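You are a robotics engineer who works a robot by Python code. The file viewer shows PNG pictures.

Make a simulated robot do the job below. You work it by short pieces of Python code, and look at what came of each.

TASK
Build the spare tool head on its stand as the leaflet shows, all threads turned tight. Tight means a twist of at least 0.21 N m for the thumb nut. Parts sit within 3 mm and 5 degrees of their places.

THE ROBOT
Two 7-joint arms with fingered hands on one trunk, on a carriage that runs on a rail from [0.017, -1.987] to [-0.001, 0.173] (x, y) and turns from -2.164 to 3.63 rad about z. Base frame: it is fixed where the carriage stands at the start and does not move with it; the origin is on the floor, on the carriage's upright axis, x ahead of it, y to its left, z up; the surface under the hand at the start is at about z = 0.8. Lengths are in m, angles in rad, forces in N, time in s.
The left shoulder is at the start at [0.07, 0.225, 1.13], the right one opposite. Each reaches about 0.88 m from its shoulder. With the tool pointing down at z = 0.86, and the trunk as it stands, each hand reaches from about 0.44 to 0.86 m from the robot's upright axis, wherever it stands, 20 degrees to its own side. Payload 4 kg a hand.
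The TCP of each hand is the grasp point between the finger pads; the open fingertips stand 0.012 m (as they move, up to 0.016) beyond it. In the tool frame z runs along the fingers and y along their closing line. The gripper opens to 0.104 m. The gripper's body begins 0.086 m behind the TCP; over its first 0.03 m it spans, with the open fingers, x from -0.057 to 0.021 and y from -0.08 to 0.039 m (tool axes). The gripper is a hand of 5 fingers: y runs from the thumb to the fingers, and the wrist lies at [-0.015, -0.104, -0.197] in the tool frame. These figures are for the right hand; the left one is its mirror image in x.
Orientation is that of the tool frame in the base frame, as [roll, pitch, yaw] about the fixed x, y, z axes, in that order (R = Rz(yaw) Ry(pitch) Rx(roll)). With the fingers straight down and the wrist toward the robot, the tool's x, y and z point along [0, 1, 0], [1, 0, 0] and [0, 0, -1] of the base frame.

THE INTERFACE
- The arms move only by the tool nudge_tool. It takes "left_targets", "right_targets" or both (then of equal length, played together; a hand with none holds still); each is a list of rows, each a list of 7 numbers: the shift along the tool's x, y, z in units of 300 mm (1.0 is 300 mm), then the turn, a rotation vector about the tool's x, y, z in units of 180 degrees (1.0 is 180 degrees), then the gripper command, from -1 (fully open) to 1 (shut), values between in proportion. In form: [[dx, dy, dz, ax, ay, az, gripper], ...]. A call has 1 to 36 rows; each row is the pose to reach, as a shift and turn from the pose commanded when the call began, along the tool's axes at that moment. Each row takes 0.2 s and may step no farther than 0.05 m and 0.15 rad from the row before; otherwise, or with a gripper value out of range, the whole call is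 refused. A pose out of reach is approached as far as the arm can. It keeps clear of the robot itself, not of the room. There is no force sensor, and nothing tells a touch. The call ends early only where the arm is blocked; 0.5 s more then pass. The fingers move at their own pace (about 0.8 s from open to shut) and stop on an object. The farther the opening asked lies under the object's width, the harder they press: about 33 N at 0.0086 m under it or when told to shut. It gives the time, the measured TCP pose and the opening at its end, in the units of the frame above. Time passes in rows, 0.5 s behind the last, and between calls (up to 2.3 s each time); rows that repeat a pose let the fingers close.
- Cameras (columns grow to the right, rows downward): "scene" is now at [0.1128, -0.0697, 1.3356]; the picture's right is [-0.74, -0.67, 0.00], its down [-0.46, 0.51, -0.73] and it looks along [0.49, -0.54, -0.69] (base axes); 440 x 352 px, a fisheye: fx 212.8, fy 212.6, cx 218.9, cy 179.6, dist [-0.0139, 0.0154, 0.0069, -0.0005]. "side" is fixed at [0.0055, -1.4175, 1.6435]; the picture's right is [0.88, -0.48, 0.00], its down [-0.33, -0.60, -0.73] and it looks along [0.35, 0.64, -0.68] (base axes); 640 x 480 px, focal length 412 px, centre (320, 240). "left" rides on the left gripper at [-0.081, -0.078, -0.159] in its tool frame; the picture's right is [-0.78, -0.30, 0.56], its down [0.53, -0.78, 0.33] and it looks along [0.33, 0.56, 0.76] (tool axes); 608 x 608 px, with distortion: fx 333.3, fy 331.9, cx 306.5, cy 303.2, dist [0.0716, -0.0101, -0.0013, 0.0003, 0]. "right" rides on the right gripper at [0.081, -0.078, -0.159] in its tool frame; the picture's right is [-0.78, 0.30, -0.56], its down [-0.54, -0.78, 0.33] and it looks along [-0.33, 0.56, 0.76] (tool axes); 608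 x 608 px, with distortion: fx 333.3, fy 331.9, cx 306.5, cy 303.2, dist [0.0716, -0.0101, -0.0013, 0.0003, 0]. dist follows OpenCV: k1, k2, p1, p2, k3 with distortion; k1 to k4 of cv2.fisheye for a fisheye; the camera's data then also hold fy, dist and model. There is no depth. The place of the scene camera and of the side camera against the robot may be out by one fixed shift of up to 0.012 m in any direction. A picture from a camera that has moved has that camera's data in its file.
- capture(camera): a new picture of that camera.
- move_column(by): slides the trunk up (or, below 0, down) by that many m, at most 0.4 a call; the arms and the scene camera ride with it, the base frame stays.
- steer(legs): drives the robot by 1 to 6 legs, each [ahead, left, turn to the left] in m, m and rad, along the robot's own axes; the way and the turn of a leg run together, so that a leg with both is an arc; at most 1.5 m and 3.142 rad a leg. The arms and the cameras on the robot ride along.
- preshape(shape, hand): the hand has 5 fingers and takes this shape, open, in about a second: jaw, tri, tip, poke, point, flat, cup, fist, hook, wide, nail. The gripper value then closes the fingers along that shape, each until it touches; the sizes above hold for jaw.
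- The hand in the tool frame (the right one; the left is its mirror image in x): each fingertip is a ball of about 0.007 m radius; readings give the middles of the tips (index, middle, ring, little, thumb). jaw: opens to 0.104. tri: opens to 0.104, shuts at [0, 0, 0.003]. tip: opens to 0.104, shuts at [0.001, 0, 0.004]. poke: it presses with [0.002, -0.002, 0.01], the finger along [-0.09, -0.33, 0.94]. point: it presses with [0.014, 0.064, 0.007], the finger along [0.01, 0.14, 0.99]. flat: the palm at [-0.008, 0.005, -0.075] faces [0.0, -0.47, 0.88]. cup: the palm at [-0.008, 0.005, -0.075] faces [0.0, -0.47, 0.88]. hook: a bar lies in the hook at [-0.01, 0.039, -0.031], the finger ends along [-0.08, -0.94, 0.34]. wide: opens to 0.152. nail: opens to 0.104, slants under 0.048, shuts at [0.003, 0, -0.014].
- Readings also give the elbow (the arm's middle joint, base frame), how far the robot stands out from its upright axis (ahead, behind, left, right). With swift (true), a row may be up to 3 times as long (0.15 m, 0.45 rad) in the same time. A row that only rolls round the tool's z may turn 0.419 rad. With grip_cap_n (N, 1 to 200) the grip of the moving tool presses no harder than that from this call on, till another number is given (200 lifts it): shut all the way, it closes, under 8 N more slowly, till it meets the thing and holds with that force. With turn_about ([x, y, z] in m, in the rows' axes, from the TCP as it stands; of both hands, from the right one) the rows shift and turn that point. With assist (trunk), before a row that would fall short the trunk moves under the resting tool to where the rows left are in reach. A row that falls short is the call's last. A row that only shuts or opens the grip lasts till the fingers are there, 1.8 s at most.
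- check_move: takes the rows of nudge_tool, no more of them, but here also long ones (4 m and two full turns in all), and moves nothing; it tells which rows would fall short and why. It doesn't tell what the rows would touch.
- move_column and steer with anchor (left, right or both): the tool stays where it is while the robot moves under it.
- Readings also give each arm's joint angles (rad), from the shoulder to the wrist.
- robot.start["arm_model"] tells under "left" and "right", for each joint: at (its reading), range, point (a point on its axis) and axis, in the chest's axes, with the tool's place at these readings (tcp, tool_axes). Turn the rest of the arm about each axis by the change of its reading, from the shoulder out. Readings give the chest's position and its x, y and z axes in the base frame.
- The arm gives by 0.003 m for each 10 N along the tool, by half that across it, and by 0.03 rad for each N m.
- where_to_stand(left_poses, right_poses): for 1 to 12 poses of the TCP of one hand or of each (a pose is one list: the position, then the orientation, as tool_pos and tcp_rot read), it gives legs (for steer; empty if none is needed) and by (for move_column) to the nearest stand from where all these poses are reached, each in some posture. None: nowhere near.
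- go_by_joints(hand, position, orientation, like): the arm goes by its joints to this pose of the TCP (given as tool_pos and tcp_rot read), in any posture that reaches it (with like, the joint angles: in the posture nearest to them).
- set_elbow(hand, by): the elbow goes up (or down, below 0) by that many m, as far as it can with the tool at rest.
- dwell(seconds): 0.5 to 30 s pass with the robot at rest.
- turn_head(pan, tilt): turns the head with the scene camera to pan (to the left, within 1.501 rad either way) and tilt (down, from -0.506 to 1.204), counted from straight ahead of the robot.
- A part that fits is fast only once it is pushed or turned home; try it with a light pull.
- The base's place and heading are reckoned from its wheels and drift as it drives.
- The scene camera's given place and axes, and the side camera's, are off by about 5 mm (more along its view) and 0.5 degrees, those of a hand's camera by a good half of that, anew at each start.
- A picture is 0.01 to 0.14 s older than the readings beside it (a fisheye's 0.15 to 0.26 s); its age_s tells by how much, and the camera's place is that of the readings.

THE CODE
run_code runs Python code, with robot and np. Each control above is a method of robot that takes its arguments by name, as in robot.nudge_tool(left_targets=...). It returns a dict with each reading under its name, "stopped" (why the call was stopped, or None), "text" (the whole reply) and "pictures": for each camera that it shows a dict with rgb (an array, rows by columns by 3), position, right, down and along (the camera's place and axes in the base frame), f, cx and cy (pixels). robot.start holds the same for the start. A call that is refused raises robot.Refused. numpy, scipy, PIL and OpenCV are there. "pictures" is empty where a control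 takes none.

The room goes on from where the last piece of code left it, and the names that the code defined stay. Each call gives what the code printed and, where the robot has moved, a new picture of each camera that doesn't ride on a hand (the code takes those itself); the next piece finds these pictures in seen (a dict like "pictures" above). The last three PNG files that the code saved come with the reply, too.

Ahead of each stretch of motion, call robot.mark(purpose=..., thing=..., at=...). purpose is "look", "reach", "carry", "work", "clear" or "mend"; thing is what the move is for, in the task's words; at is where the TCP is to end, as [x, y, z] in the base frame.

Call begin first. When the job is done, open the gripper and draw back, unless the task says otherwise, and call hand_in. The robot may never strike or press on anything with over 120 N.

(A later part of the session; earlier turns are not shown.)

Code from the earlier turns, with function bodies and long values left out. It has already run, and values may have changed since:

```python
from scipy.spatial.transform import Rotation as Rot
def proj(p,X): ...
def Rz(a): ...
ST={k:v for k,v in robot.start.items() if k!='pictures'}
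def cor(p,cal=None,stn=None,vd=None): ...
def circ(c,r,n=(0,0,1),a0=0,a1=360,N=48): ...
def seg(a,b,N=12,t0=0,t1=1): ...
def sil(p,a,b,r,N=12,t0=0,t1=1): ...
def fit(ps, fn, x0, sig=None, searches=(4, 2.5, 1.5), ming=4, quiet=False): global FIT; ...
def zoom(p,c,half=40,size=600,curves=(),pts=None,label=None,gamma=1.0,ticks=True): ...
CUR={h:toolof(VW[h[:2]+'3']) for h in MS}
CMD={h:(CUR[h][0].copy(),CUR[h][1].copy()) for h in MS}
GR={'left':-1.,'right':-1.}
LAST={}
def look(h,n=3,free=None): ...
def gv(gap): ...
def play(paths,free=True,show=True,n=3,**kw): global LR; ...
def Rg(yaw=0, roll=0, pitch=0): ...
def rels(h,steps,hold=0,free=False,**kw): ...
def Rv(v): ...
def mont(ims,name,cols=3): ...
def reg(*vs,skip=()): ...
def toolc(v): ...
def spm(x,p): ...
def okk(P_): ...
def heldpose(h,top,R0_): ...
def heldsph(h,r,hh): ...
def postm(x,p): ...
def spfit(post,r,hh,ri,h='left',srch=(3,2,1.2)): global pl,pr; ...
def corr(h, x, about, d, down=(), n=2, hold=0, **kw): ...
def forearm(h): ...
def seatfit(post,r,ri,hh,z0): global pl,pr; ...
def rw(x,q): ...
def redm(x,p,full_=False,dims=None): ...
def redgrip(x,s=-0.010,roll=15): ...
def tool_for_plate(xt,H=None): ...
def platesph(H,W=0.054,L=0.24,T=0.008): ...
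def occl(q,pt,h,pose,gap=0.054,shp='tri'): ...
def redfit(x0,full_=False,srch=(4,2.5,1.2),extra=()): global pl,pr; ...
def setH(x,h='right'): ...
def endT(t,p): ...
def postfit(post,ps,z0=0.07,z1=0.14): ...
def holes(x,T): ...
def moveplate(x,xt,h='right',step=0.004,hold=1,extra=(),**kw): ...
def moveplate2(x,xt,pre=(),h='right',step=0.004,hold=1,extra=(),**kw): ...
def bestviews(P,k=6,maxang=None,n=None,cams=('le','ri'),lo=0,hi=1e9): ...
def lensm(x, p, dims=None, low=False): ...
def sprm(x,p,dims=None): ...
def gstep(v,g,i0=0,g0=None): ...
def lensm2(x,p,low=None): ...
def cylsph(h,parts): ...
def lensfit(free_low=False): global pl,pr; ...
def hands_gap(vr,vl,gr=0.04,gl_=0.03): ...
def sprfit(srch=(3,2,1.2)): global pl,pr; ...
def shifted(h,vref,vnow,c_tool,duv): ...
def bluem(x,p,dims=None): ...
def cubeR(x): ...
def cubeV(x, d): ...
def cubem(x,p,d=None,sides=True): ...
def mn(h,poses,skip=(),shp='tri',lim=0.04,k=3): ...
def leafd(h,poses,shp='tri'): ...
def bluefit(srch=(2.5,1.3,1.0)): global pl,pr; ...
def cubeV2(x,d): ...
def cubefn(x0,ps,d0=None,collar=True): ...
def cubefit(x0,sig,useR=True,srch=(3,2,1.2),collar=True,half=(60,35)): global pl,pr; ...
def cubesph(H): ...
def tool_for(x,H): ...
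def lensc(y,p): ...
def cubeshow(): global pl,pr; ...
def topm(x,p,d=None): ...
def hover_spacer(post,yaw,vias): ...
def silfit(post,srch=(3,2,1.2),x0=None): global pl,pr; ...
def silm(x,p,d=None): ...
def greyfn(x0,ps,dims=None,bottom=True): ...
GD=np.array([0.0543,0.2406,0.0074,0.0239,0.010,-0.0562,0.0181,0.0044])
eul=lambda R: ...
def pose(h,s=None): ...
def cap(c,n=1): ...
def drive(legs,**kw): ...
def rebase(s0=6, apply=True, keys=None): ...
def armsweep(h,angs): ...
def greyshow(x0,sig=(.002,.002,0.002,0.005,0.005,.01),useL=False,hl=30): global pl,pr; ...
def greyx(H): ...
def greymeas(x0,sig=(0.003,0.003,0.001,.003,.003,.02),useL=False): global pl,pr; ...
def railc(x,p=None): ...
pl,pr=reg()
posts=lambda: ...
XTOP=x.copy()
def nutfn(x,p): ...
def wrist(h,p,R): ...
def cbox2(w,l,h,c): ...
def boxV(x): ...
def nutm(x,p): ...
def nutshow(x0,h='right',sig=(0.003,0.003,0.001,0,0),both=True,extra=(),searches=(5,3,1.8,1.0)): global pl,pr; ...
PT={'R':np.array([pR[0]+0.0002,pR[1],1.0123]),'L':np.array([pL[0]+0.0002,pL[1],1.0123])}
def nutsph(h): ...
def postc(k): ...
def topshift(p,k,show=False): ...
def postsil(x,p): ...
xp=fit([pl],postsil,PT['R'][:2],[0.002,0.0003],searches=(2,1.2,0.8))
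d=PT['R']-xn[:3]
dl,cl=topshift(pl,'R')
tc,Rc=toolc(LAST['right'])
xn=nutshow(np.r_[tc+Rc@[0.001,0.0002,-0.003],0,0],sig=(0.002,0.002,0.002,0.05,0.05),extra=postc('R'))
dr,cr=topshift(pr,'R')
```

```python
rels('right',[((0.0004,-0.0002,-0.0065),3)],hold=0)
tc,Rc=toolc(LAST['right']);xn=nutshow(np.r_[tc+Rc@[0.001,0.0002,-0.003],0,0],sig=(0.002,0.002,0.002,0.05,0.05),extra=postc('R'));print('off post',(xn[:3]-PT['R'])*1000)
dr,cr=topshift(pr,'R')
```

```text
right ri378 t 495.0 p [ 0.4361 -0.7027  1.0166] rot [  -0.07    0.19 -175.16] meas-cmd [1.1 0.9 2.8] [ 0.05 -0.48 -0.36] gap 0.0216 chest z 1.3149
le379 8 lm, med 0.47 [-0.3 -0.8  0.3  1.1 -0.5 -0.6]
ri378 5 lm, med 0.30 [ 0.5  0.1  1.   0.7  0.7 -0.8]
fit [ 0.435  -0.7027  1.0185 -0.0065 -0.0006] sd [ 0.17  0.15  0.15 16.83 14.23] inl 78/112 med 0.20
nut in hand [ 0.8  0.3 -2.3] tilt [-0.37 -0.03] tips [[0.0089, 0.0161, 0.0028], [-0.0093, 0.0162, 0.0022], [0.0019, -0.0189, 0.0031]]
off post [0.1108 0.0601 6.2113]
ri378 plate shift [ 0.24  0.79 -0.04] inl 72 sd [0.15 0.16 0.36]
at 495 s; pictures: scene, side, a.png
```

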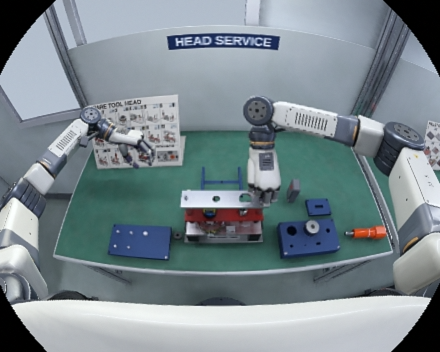

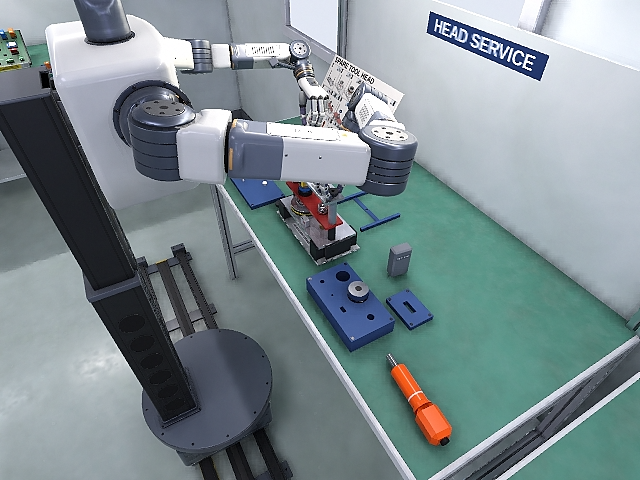

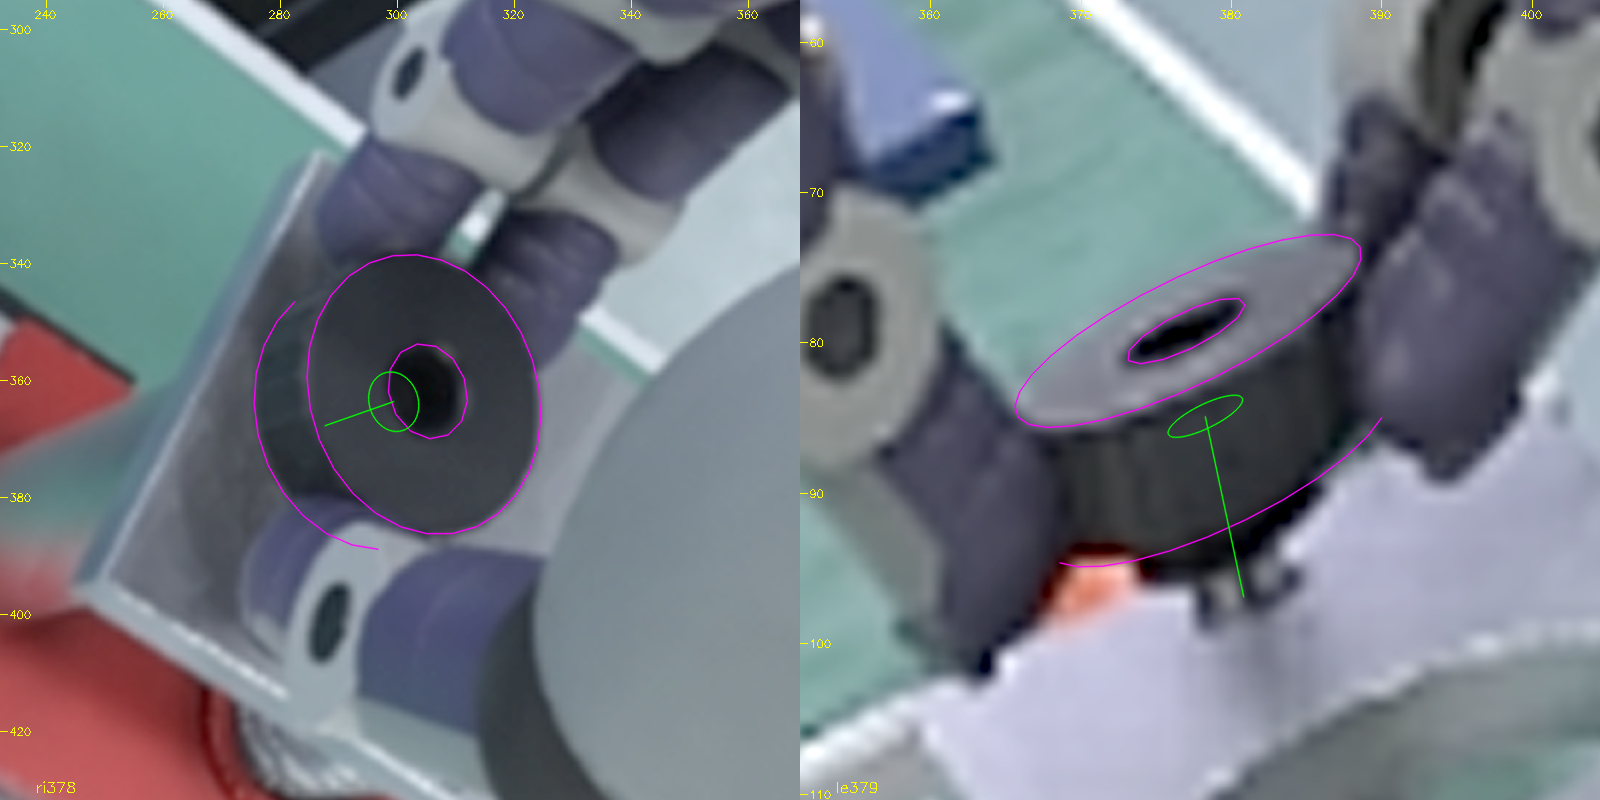

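```python
def yawof(R): return np.degrees(np.arctan2(R[1,1],R[0,1]))
def turnrows(h,deg,c_tool=(0,0,0),d=(0,0,0),g=None,step=0.14,start=None,ease=True):
    p,R=start or CMD[h];g=GR[h] if g is None else g;n=int(np.ceil(abs(np.radians(deg))/step))+(1 if ease else 0);w=np.ones(n)
    if ease and n>2: w[0]=w[-1]=0.5
    s=np.cumsum(w)/w.sum();c=R@np.asarray(c_tool,float)
    return [(p+c-Rz(deg*t)@c+np.asarray(d,float)*t,Rz(deg*t)@R,g) for t in s]
def nutstat(h,k,show=True):
    global xn
    tc,Rc=toolc(LAST[h]);x0=np.r_[PT[k][:2],xn[2],0,0]
    xn=nutshow(x0,h,sig=(0.002,0.002,0.002,0.01,0.01),extra=postc(k),searches=(3,1.8,1.0));print('yaw %.1f'%yawof(CUR[h][1]),'off post',np.round((xn[:3]-PT[k])*1000,2),'tcp-post',np.round((CUR[h][0]-PT[k])*1000,2),'cmd-post',np.round((CMD[h][0]-PT[k])*1000,2))
    d,_=topshift(pr if h=='right' else pl,k);d2,_=topshift(pl if h=='right' else pr,k)
robot.mark(purpose='work',thing='right thumb nut',at=[float(a) for a in CUR['right'][0]])
v=turnrows('right',-95,(0.0008,0.0002,0),(-0.0003,0,0.0003))
if okk({'right':v}):
    play({'right':v},free=False,grip_cap_n=12);nutstat('right','R');print(ST['right_joint angles'])
```

```text
every row is in reach
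right ri380 t 497.9 p [ 0.4356 -0.7035  1.015 ] rot [-0.51 -0.76 90.22] meas-cmd [0.3 1.1 0.9] [ 0.47 -0.45  0.02] gap 0.0205 chest z 1.3163
le381 9 lm, med 0.37 [-0.4 -0.8  0.2  1.2 -0.5 -0.5]
ri380 7 lm, med 0.18 [ 0.9 -0.1  0.2  0.2  1.2 -0.3]
fit [ 0.435  -0.7031  1.0183  0.0006 -0.0015] sd [0.2  0.22 0.23 9.32 9.41] inl 41/112 med 0.39
nut in hand [ 1.4 -0.1 -2.8] tilt [ 0.03 -0.09] tips [[0.0085, 0.0171, 0.0038], [-0.0093, 0.0162, 0.0022], [0.0019, -0.0189, 0.0031]]
yaw 90.2 off post [ 0.14 -0.31  5.97] tcp-post [ 0.75 -0.75  2.66] cmd-post [ 0.42 -1.83  1.78]
ri380 plate shift [ 0.36 -0.02 -0.09] inl 76 sd [0.14 0.25 0.34]
le381 plate shift [ 0.19 -0.14 -0.51] inl 105 sd [0.2  0.97 0.32]
[1.363, 0.934, -1.651, 1.998, 1.742, -0.836, -0.672]
at 498 s; pictures: scene, side, a.png
```

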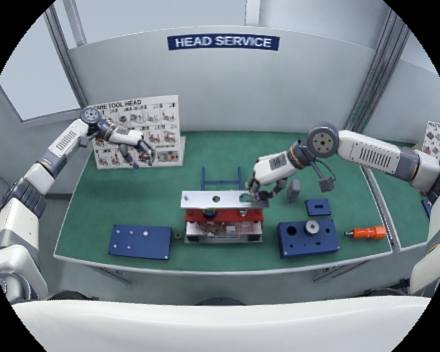

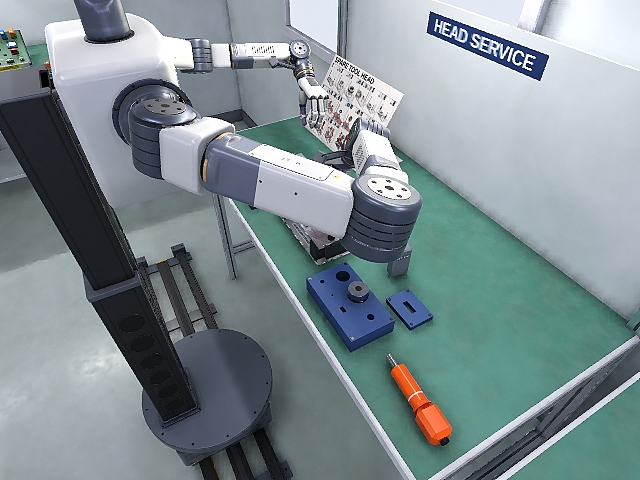

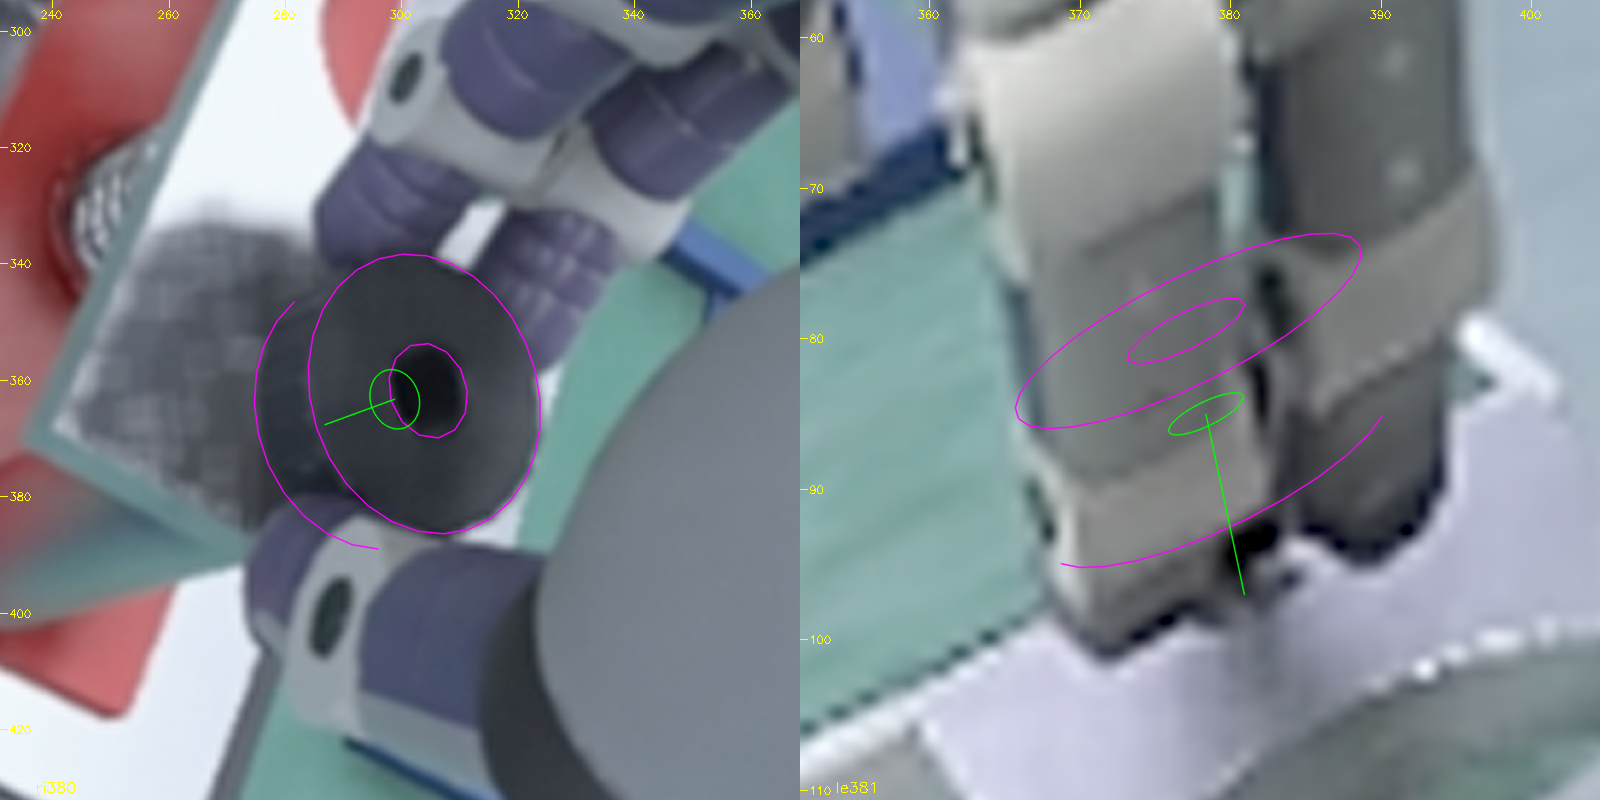

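```python
v=turnrows('right',-105,(0.0008,0.0002,0),(0,0.0003,-0.0004))
if okk({'right':v}):
    play({'right':v},free=False);nutstat('right','R');print(ST['right_joint angles'],ST["right joints allow a turn about the tool's z of"]);forearm('right')
```

```text
every row is in reach
right ri382 t 501.3 p [ 0.4348 -0.7044  1.0153] rot [  0.43  -0.72 -14.74] meas-cmd [0.7 0.4 1.6] [ 0.37 -0.54  0.07] gap 0.0219 chest z 1.3153
le383 9 lm, med 0.30 [-0.3 -0.7  0.2  1.2 -0.4 -0.4]
ri382 7 lm, med 0.24 [-0.1  0.5 -0.2 -0.6 -0.4 -0.8]
fit [ 0.4351 -0.7039  1.0174 -0.001  -0.0012] sd [0.17 0.2  0.18 8.91 8.18] inl 72/112 med 0.15
nut in hand [ 0.8  0.9 -2.3] tilt [-0.06 -0.07] tips [[0.0087, 0.0176, 0.0042], [-0.0093, 0.0162, 0.0022], [0.0002, -0.018, 0.0027]]
yaw -14.7 off post [ 0.2  -1.13  5.12] tcp-post [-0.11 -1.63  2.95] cmd-post [-0.78 -2.06  1.38]
ri382 plate shift [ 0.4  -0.65 -0.42] inl 82 sd [0.09 0.19 0.28]
le383 plate shift [ 0.21  0.07 -0.5 ] inl 103 sd [0.19 0.96 0.31]
[1.115, 0.67, -1.508, 2.316, 0.513, -1.808, 1.77] [1.047, -4.712]
right forearm {} wrist [ 0.3276 -0.6933  1.2108] elbow [ 0.3225 -1.0136  1.1946]
at 501 s; pictures: scene, side, a.png
```

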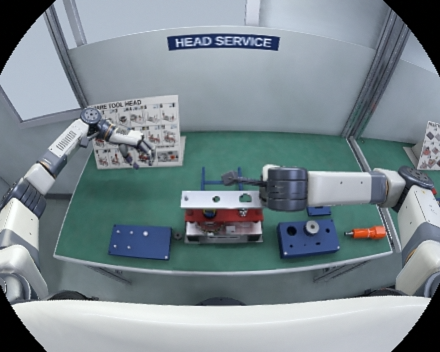

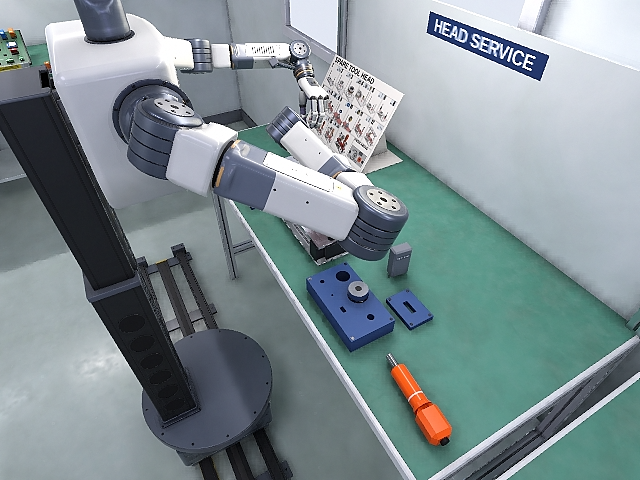

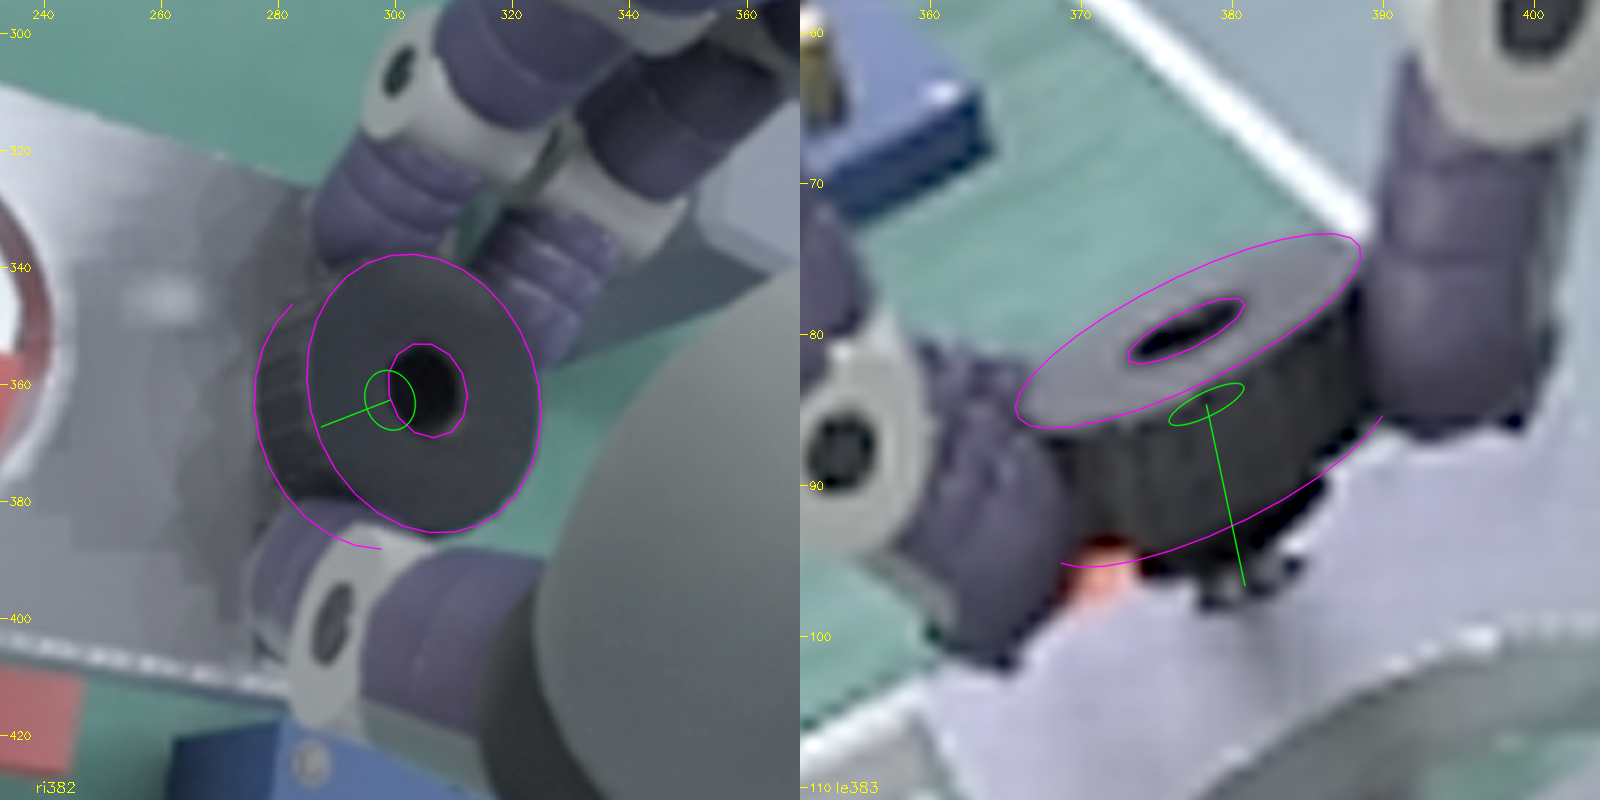

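```python
def rollrows(p,R,deg,g,step):
    # pure rolls about the tool's z; deg>0 is counter-clockwise seen from above
    n=int(np.ceil(abs(np.radians(deg))/step))+1;w=np.ones(n);w[0]=w[-1]=0.5;s=np.cumsum(w)/w.sum()
    return [(p,R@Rz(-deg*t),g) for t in s]
RB=Rv(np.radians([0.35,-0.5,0]))
def stroke(h,k,y1,y2,z,off,cap=12,go_=0.038,Rb=None,step=0.25,hold=0,opened=False):
    p,R=CMD[h];g=gv(go_);y0=YAW[h];Rb=RB if Rb is None else Rb
    pn=np.r_[PT[k][:2]+np.asarray(off),z];Rn=Rb.T@Rg(y0)
    v=([] if opened else [(p,R,g)])+[(pn,Rn,g)]
    v+=rollrows(pn,Rn,y1-y0,g,0.36);R1=v[-1][1];v+=[(pn,R1,g),(pn,R1,1.0)]
    v+=rollrows(pn,R1,y2-y1,1.0,step);v+=[v[-1]]*hold
    print(len(v),'rows')
    if okk({h:v}):
        r=play({h:v},free=False,grip_cap_n=cap);YAW[h]=y2;return r
YAW={'right':-15.}
stroke('right','R',200,-20,1.0174-0.0021,(-0.0003,-0.0012));nutstat('right','R');print(ST['right_joint angles'])
```

```text
33 rows
right hand would fall short: row 12, 13, 14, 15, 16, 17, 18, 19, 20 (row 12: joint 6, 7 at its end (1 is at the shoulder); short by 0.001 m and 1.902 rad; another posture of the arm reaches the last pose; with assist the robot looks for a place from which the rows are in reach)
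le384 9 lm, med 0.30 [-0.3 -0.7  0.2  1.2 -0.4 -0.5]
ri382 7 lm, med 0.25 [-0.1  0.5 -0.2 -0.6 -0.4 -0.8]
fit [ 0.4351 -0.7039  1.0174 -0.0006 -0.0012] sd [0.17 0.2  0.18 8.88 8.19] inl 72/112 med 0.15
nut in hand [ 0.8  0.9 -2.3] tilt [-0.03 -0.07] tips [[0.0087, 0.0176, 0.0042], [-0.0093, 0.0162, 0.0022], [0.0002, -0.018, 0.0027]]
yaw -14.7 off post [ 0.22 -1.13  5.12] tcp-post [-0.11 -1.63  2.95] cmd-post [-0.78 -2.06  1.38]
ri382 plate shift [ 0.41 -0.67 -0.4 ] inl 83 sd [0.09 0.18 0.28]
le384 plate shift [ 0.24  0.11 -0.49] inl 98 sd [0.19 0.96 0.31]
[1.115, 0.67, -1.508, 2.316, 0.513, -1.808, 1.77]
at 501 s; pictures: scene, side, a.png
```

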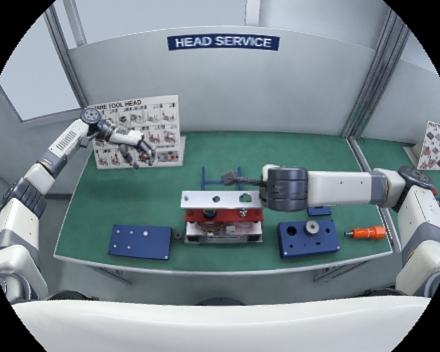

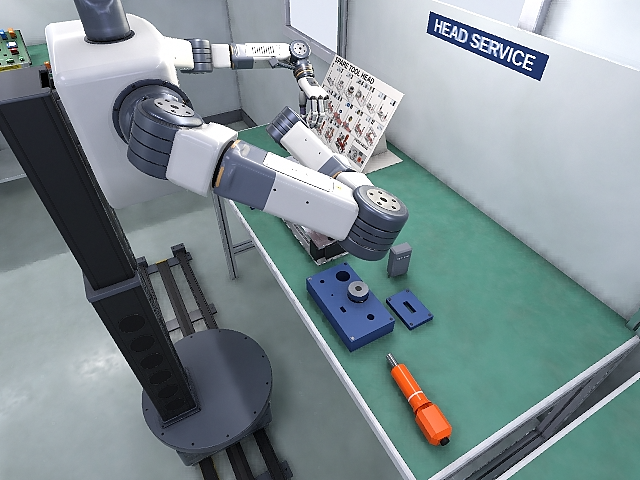

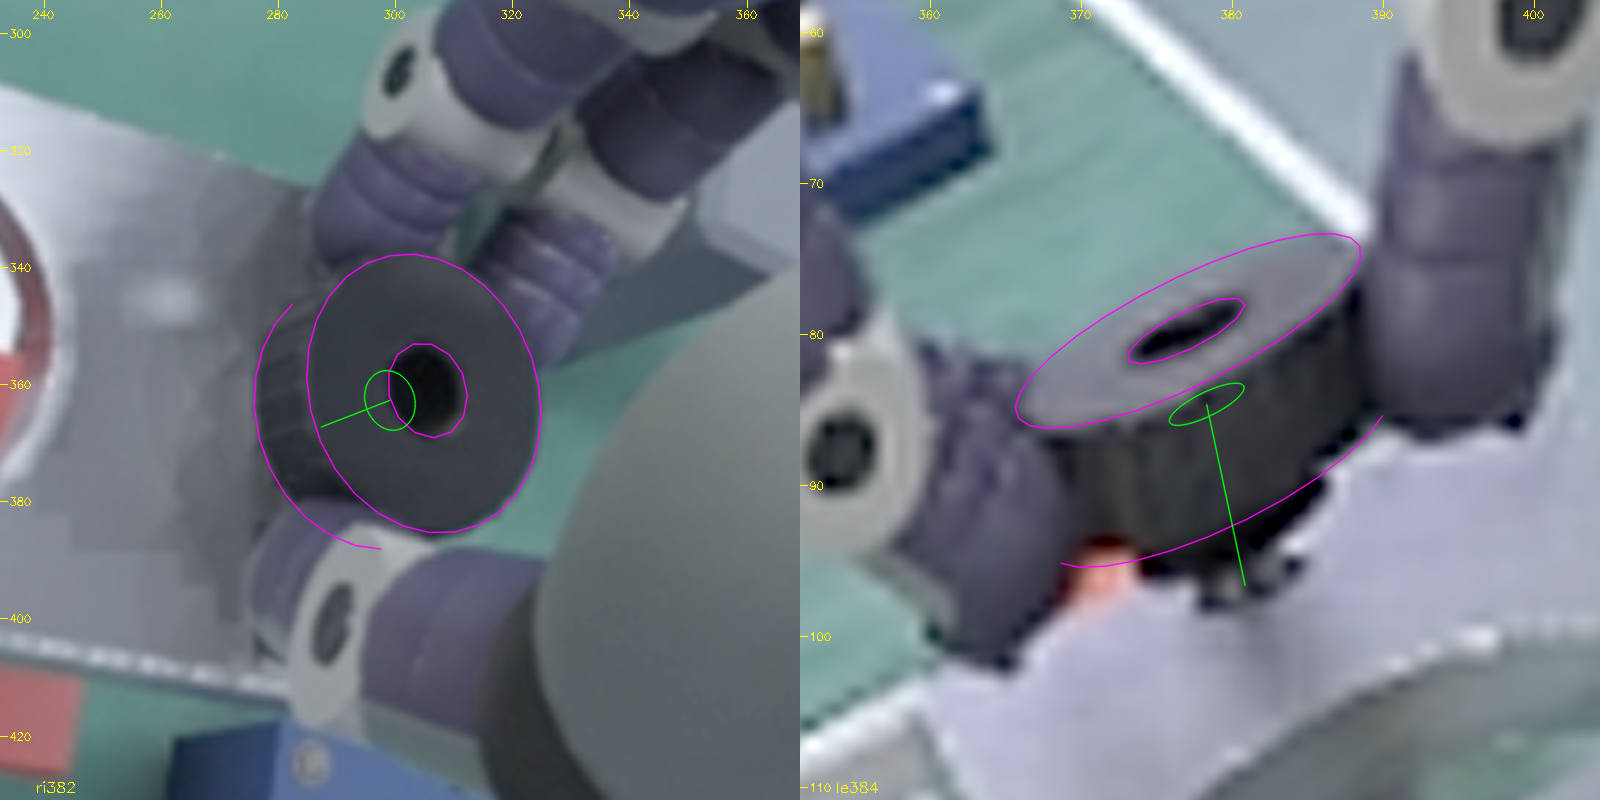

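```python
print(ST['time_s'], YAW, GR, np.round(CMD['right'][0],4), yawof(CMD['right'][1]))
```

```text
501.3 {'right': -15.0} {'left': 0.28846153846153844, 'right': 1.0} [ 0.4341 -0.7049  1.0137] -14.804933271497307
at 501 s; pictures: none, as the robot has not moved
```

```python
def rows_for(Tc,targets,g):
    p0,Rc=Tc;o=[];wp=np.zeros(3)
    for (p,R),gg in zip(targets,np.broadcast_to(g,len(targets))):
        w=Rot.from_matrix(Rc.T@R).as_rotvec();a=np.linalg.norm(w)
        if a>1.5 and np.linalg.norm(wp)>1.5:
            w2=w*(a-2*np.pi)/a
            if np.linalg.norm(w2-wp)<np.linalg.norm(w-wp): w=w2
        wp=w;o.append(list(np.r_[Rc.T@(p-p0)/0.3,w/np.pi,gg]))
    return o
try:
    r=stroke('right','R',200,-20,1.0174-0.0021,(-0.0003,-0.0012))
    if r: nutstat('right','R');print(ST['right_joint angles'])
except robot.Refused as e: print('refused',e)
```

```text
33 rows
every row is in reach
right ri385 t 510.0 p [ 0.4363 -0.7033  1.0158] rot [ -0.22  -0.34 -20.51] meas-cmd [1.7 0.7 0.5] [ 0.02 -0.75 -0.5 ] gap 0.0186 chest z 1.3152
le386 10 lm, med 0.46 [-1.  -0.6  0.4  0.7 -1.1 -0.1]
ri385 6 lm, med 0.23 [ 0.2  0.4 -0.2 -0.2 -0.  -0.7]
fit [ 0.4353 -0.7032  1.0169 -0.0003 -0.0018] sd [0.14 0.22 0.18 8.82 8.22] inl 83/112 med 0.18
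nut in hand [ 0.1 -0.7 -1. ] tilt [-0.02 -0.1 ] tips [[0.0092, 0.0154, 0.0051], [-0.0087, 0.0163, 0.0037], [0.001, -0.0198, 0.0026]]
yaw -20.5 off post [ 0.37 -0.4   4.64] tcp-post [ 1.42 -0.52  3.45] cmd-post [-0.3 -1.2  3. ]
ri385 plate shift [ 0.63 -0.4  -0.54] inl 53 sd [0.09 0.21 0.32]
le386 plate shift [ 0.27 -0.02 -0.48] inl 106 sd [0.2  0.98 0.31]
[1.26, 0.625, -1.637, 2.292, 0.621, -1.829, 1.955]
at 510 s; pictures: scene, side, a.png
```

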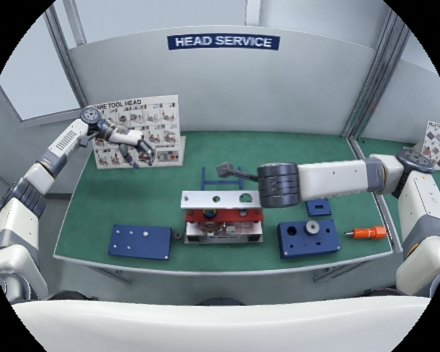

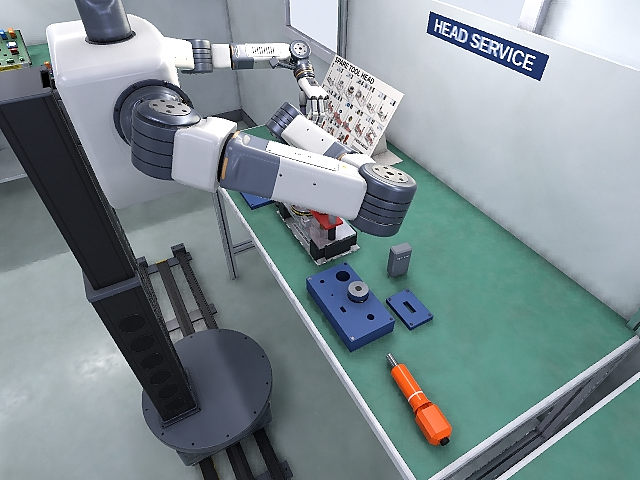

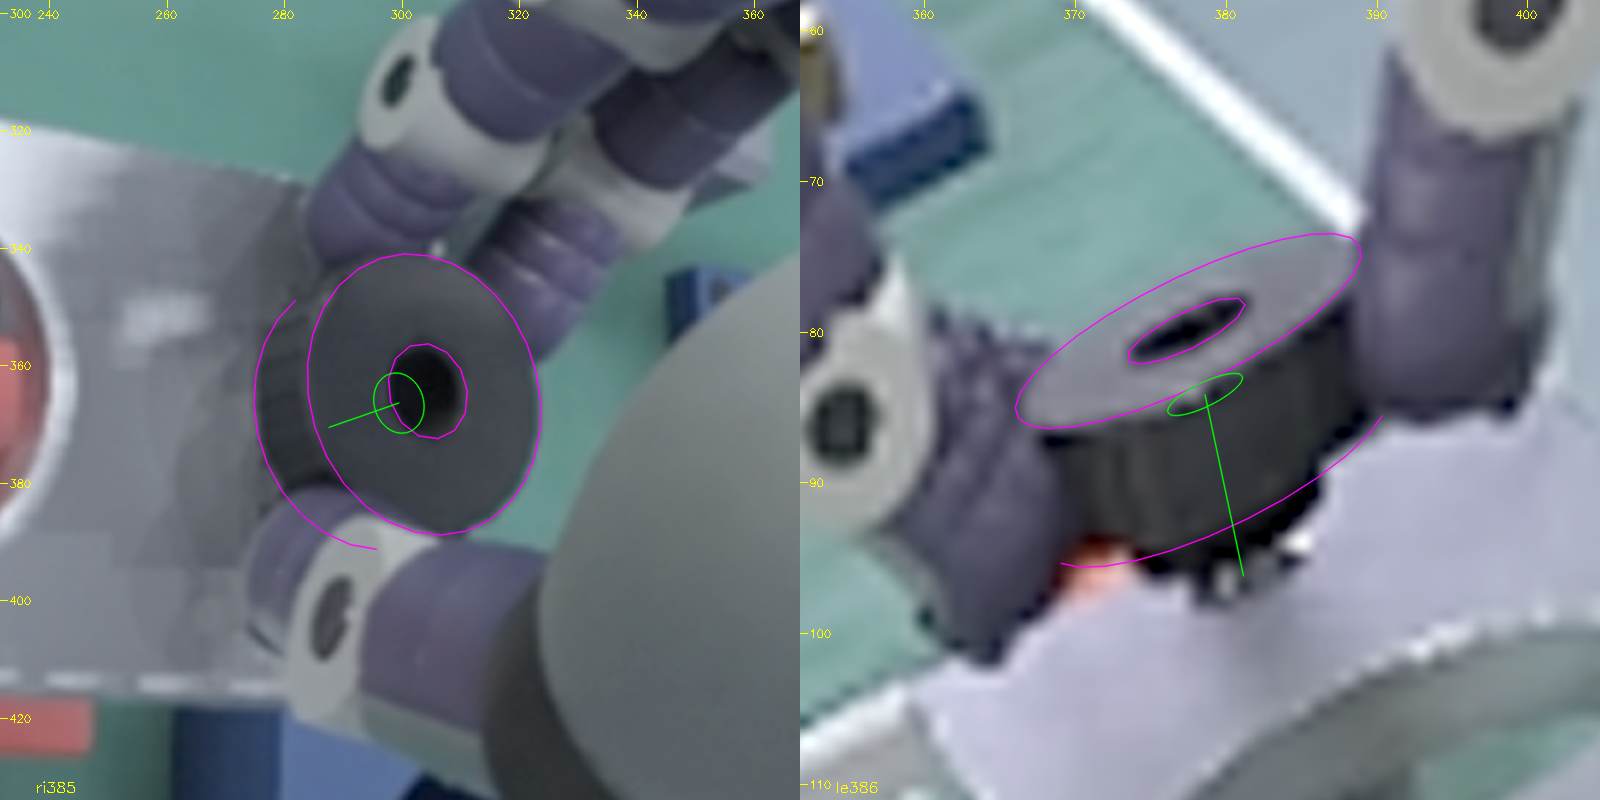

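```python
def nutz(v,k,z0):
    p=cor(v);s=1 if k=='L' else -1;W,L,T,ym,rm,yb,rb,rh=GD
    def fp(d,p):
        x=XTOP.copy();x[3:5]=0;x[:3]+=d;n=np.array([0,0,1.])
        o=[seg(rw(x,[t*W/2,s*L/2,0]),rw(x,[t*W/2,s*0.05,0]),20,0.02,1) for t in(1,-1)]+[seg(rw(x,[-W/2,s*L/2,0]),rw(x,[W/2,s*L/2,0]),24,0.05,0.95)]
        return o+([circ(rw(x,[0,yb,0]),rb,n,N=40)] if k=='R' else [circ(rw(x,[0,ym,0]),rm,n,N=24)])
    d=fit([p],fp,np.zeros(3),[0.002,0,0.002],searches=(2,1.2,0.8),quiet=True)
    x=fit([p],lambda x,p:nutm(x,p)[:2],np.r_[PT[k][:2],z0,0,0],[0.002,0,0.002,0,0],searches=(2,1.2,0.8),quiet=True)
    print(v,'plate',np.round(d*1000,2),'nut',np.round((x[:3]-PT[k])*1000,2),'height over plate %.2f'%((x[2]-XTOP[2]-d[2])*1000),'inl',FIT['inl']);return x[2]-d[2]
for v,z in(('le377',1.0224),('le379',1.0185),('le383',1.0175),('le384',1.0175),('le386',1.017)): nutz(v,'R',z)
mont([zoom(cor(v),np.array([379,88.]),20,600,gamma=0.6) for v in('le379','le383','le386')],'a.png',3)
```

```text
le377 plate [0.17 0.   0.15] nut [-0.45  0.   10.07] height over plate 23.42 inl 38
le379 plate [ 0.16  0.   -0.55] nut [0.4  0.   6.14] height over plate 20.19 inl 39
le383 plate [ 0.15  0.   -0.58] nut [0.34 0.   5.4 ] height over plate 19.49 inl 38
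le384 plate [ 0.17  0.   -0.6 ] nut [0.36 0.   5.39] height over plate 19.50 inl 38
le386 plate [ 0.23  0.   -0.52] nut [0.17 0.   4.7 ] height over plate 18.73 inl 42
at 510 s; pictures: a.png
```

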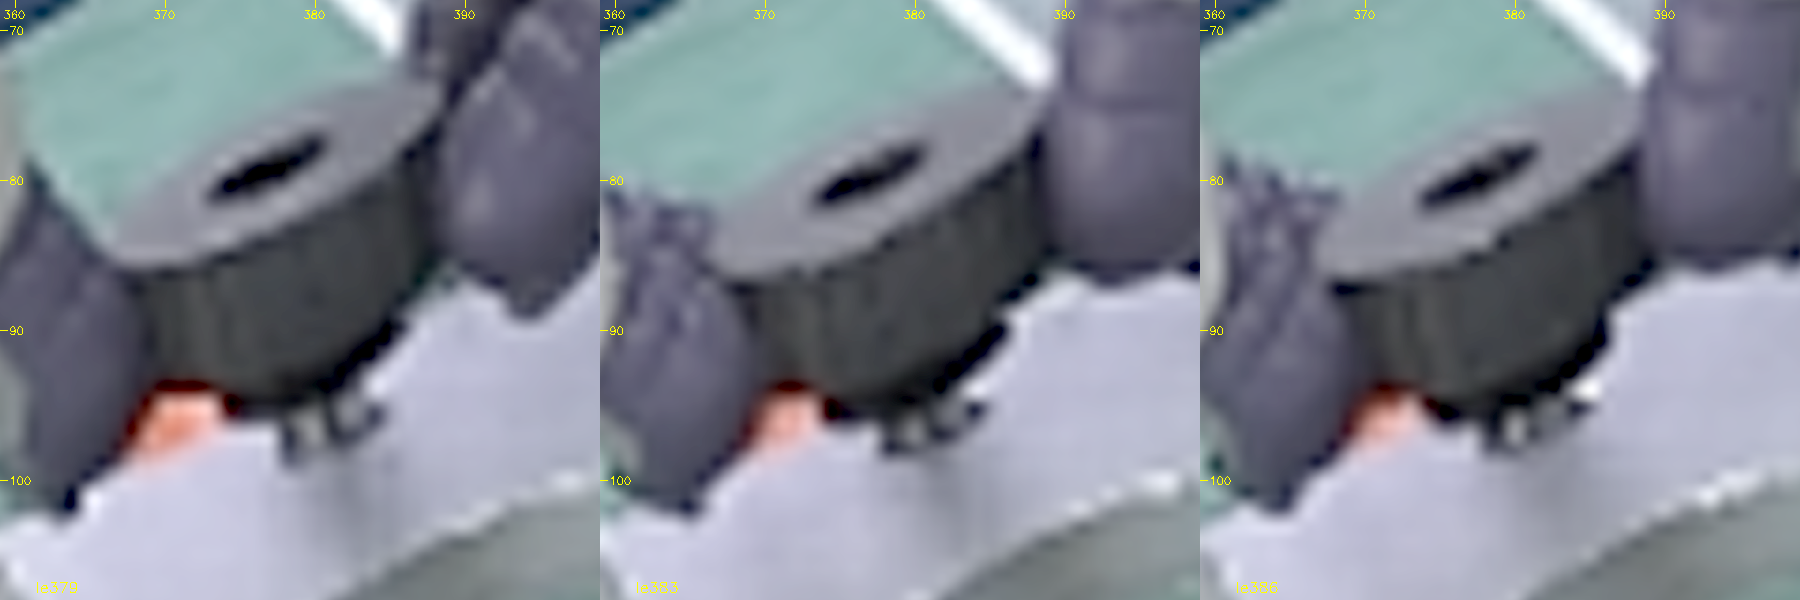

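```python
zn=1.0175
for i in range(4):
    r=stroke('right','R',205,-25,max(zn-0.0026,1.0122),(-0.0008,-0.0010))
    if not r or r.get('stopped'): break
    look('left');reg(LAST['left']);z1=nutz(LAST['left'],'R',zn-0.0012);print('  advance %.2f'%((zn-z1)*1000),[ST['right_fingertips'][j] for j in(0,1,4)])
    adv=zn-z1;zn=z1
    if adv<0.0005: break
xn[2]=zn-0.0005;nutstat('right','R');print(ST['right_joint angles'])
```

```text
34 rows
every row is in reach
right ri387 t 519.2 p [ 0.4367 -0.7035  1.012 ] rot [  0.18  -0.16 -24.92] meas-cmd [ 2.6  0.3 -2.9] [ 0.45 -0.73  0.08] gap 0.0207 chest z 1.3146
le388 9 lm, med 0.26 [-0.7 -0.3  0.5  0.  -0.8  0. ]
le388 plate [0.17 0.   0.15] nut [0.05 0.   4.6 ] height over plate 17.96 inl 39
  advance 0.74 [[0.009, 0.0158, 0.0034], [-0.0087, 0.0163, 0.0037], [-0.0003, -0.0184, 0.0025]]
35 rows
every row is in reach
right ri389 t 528.6 p [ 0.4344 -0.7041  1.0137] rot [ -0.1    0.07 -25.19] meas-cmd [ 0.3 -0.3 -0.4] [ 0.29 -0.4  -0.19] gap 0.0207 chest z 1.3138
le390 11 lm, med 0.32 [-0.7 -0.4  0.5  0.  -0.6  0.4]
le390 plate [0.15 0.   0.09] nut [-0.13  0.    3.77] height over plate 17.18 inl 38
  advance 0.78 [[0.0086, 0.0165, 0.0038], [-0.0087, 0.0163, 0.0037], [0.0008, -0.0196, 0.0029]]
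35 rows
every row is in reach
right ri391 t 538.6 p [ 0.435  -0.7046  1.0122] rot [ -0.37  -0.11 -25.  ] meas-cmd [ 0.9 -0.8 -1.2] [-0.03 -0.44 -0.  ] gap 0.0195 chest z 1.3157
le392 9 lm, med 0.42 [-0.7 -0.3  0.5 -0.  -0.9  0.1]
le392 plate [0.26 0.   0.16] nut [0.3  0.   3.05] height over plate 16.41 inl 37
  advance 0.78 [[0.0086, 0.0165, 0.0038], [-0.0087, 0.0163, 0.0037], [0.0008, -0.0196, 0.0029]]
35 rows
every row is in reach
right ri393 t 548.3 p [ 0.4365 -0.7031  1.0123] rot [ -0.13   0.02 -25.16] meas-cmd [ 2.4  0.7 -0.3] [ 0.24 -0.43 -0.16] gap 0.0193 chest z 1.3136
le394 9 lm, med 0.34 [-0.6 -0.3  0.5 -0.1 -0.7  0.1]
le394 plate [0.22 0.   0.15] nut [0.44 0.   2.33] height over plate 15.69 inl 39
  advance 0.72 [[0.009, 0.0157, 0.0043], [-0.0088, 0.0165, 0.0036], [-0.0004, -0.0189, 0.0029]]
le395 9 lm, med 0.34 [-0.6 -0.3  0.5 -0.1 -0.7  0.1]
ri393 6 lm, med 0.21 [-0.2  0.8 -0.4 -1.3 -0.4  0.4]
fit [ 0.4354 -0.7019  1.015  -0.0006  0.0023] sd [0.14 0.24 0.2  8.81 8.15] inl 81/112 med 0.22
nut in hand [ 0.8 -0.4 -2.8] tilt [-0.03  0.13] tips [[0.009, 0.0157, 0.0043], [-0.0088, 0.0165, 0.0036], [-0.0004, -0.0189, 0.0029]]
yaw -25.2 off post [0.51 0.94 2.7 ] tcp-post [ 1.59 -0.33  0.04] cmd-post [-0.8 -1.   0.3]
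ri393 plate shift [ 0.11  0.02 -0.12] inl 65 sd [0.09 0.18 0.28]
le395 plate shift [ 0.1  -0.74 -0.12] inl 96 sd [0.18 0.95 0.3 ]
[1.356, 0.583, -1.74, 2.265, 0.702, -1.82, 2.107]
at 548 s; pictures: scene, side, a.png
```

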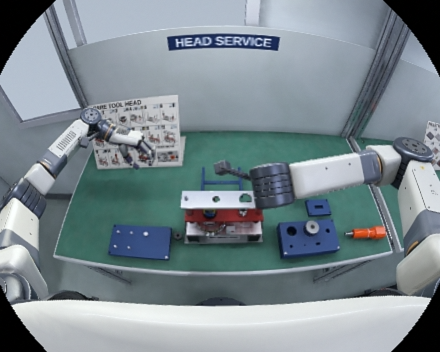

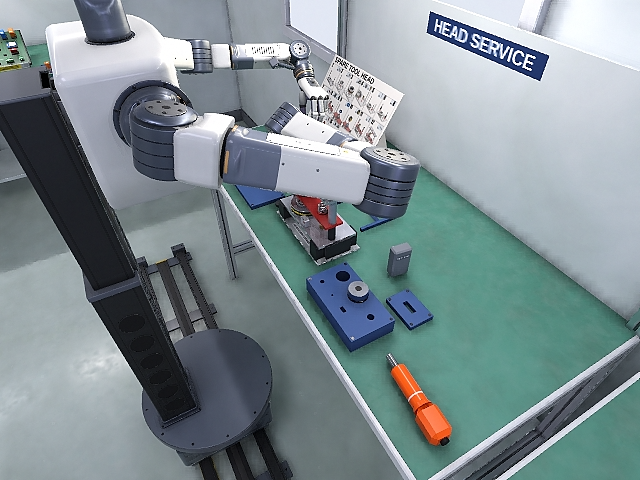

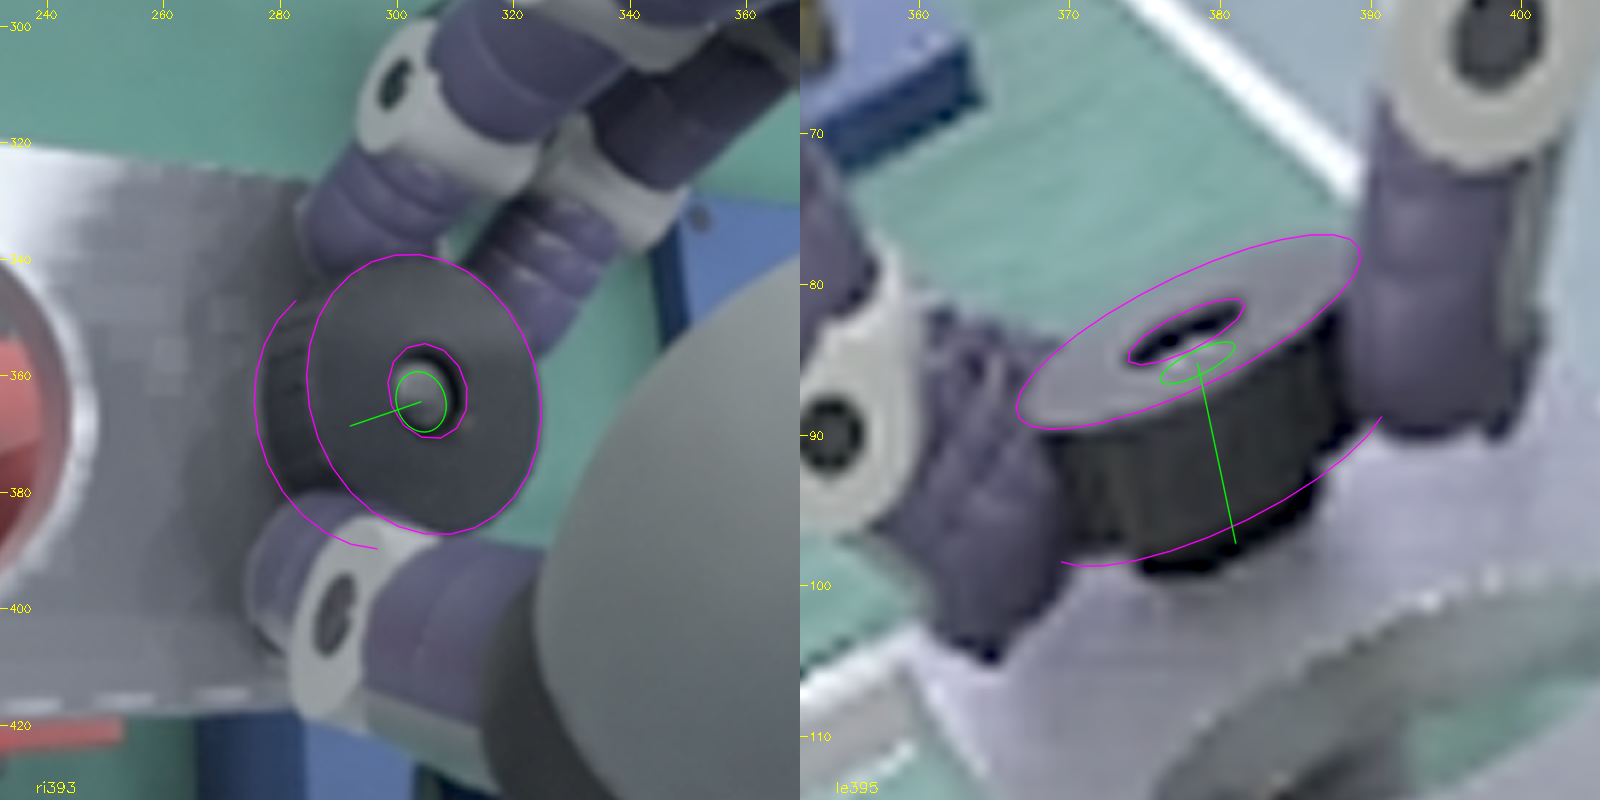

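```python
from scipy.ndimage import map_coordinates,gaussian_filter1d
def knurl(h,x):
    p=cor(LAST[h]);a0=np.degrees(np.arctan2(*(p['position']-x[:3])[[1,0]]));A=np.arange(-70,70.1,0.5);y=yawof(toolc(LAST[h])[1]);g=p['rgb'].astype(float).mean(2);o=0
    for dz in np.linspace(0.002,0.008,9):
        t=np.radians(a0+A);u=proj(p,np.c_[x[0]+0.0139*np.cos(t),x[1]+0.0139*np.sin(t),np.full(len(t),x[2]-dz)]);o=o+map_coordinates(g,[u[:,1],u[:,0]],order=3)
    o=np.log(o/9+3);return a0+A,o-gaussian_filter1d(o,14),y
def kphase(K,N):
    A,o,y=K;w=np.hanning(len(A));z=(w*o*np.exp(-1j*N*np.radians(A))).sum()/w.sum();return abs(z),(-np.degrees(np.angle(z))/N)%(360/N)
K=knurl('right',xn);print([(N,round(kphase(K,N)[0]*1000,1)) for N in range(14,50,2)])
def more(h,deg,cap=None,step=0.2,hold=0):
    p,R=CMD[h];v=rollrows(p,R,deg,1.0,step);kw={'grip_cap_n':cap} if cap else {}
    if okk({h:v}): r=play({h:v+[v[-1]]*hold},free=False,**kw);YAW[h]+=deg;return r
def status(h,k):
    global zn,xn
    o='left' if h=='right' else 'right';look(o);reg();p=cor(LAST[h])
    xn=fit([p],nutm,np.r_[PT[k][:2],zn,0,0],[0.002,0.002,0.0005,0,0],searches=(3,1.8,1.0),quiet=True);tc,Rc=toolc(LAST[h])
    K=knurl(h,xn);KS.append(K);print('yaw %.1f'%K[2],'nut in hand',np.round(Rc.T@(xn[:3]-tc)*1000,1),'off',np.round((xn[:3]-PT[k])*1000,1),[ST[h+'_fingertips'][j] for j in(0,1,4)],ST[h+'_finger_gap'])
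    return K
KS=[]
r=stroke('right','R',205,145,1.0124,(-0.0008,-0.0010));status('right','R');zn=nutz(LAST['left'],'R',zn-0.0005)
mont([zoom(cor(LAST['right']),xn[:3]-[0,0,0.004],45,800,gamma=0.5),zoom(cor(LAST['left']),xn[:3],22,800,gamma=0.6)],'a.png',2)
print([(N,round(kphase(KS[-1],N)[0]*1000,1)) for N in range(14,50,2)])
```

```text
[(14, np.float64(29.1)), (16, np.float64(36.7)), (18, np.float64(40.7)), (20, np.float64(52.1)), (22, np.float64(44.9)), (24, np.float64(18.6)), (26, np.float64(22.6)), (28, np.float64(20.4)), (30, np.float64(10.9)), (32, np.float64(8.7)), (34, np.float64(10.5)), (36, np.float64(10.1)), (38, np.float64(9.8)), (40, np.float64(7.9)), (42, np.float64(3.0)), (44, np.float64(7.3)), (46, np.float64(12.1)), (48, np.float64(10.5))]
23 rows
every row is in reach
right ri396 t 555.3 p [ 0.4345 -0.7025  1.0115] rot [  0.54  -0.05 144.62] meas-cmd [ 0.4  1.3 -0.9] [-0.06 -0.15 -0.38] gap 0.0205 chest z 1.3131
le397 9 lm, med 0.41 [-0.5 -0.4 -0.1  0.   0.2  0.1]
ri396 5 lm, med 0.53 [ 0.8  0.2 -0.3 -0.4  0.9 -0.4]
yaw 144.6 nut in hand [ 1.  -0.7 -2.2] off [ 0.1 -0.2  2.1] [[0.009, 0.0157, 0.0043], [-0.0086, 0.0157, 0.0037], [-0.0009, -0.0183, 0.0026]] 0.0205
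le397 plate [-0.18  0.   -0.01] nut [-0.12  0.    1.97] height over plate 15.49 inl 40
[(14, np.float64(16.0)), (16, np.float64(16.0)), (18, np.float64(13.5)), (20, np.float64(2.6)), (22, np.float64(23.0)), (24, np.float64(21.2)), (26, np.float64(6.1)), (28, np.float64(3.7)), (30, np.float64(6.9)), (32, np.float64(9.1)), (34, np.float64(8.3)), (36, np.float64(5.6)), (38, np.float64(3.6)), (40, np.float64(3.0)), (42, np.float64(5.8)), (44, np.float64(9.8)), (46, np.float64(10.1)), (48, np.float64(6.4))]
at 555 s; pictures: scene, side, a.png
```

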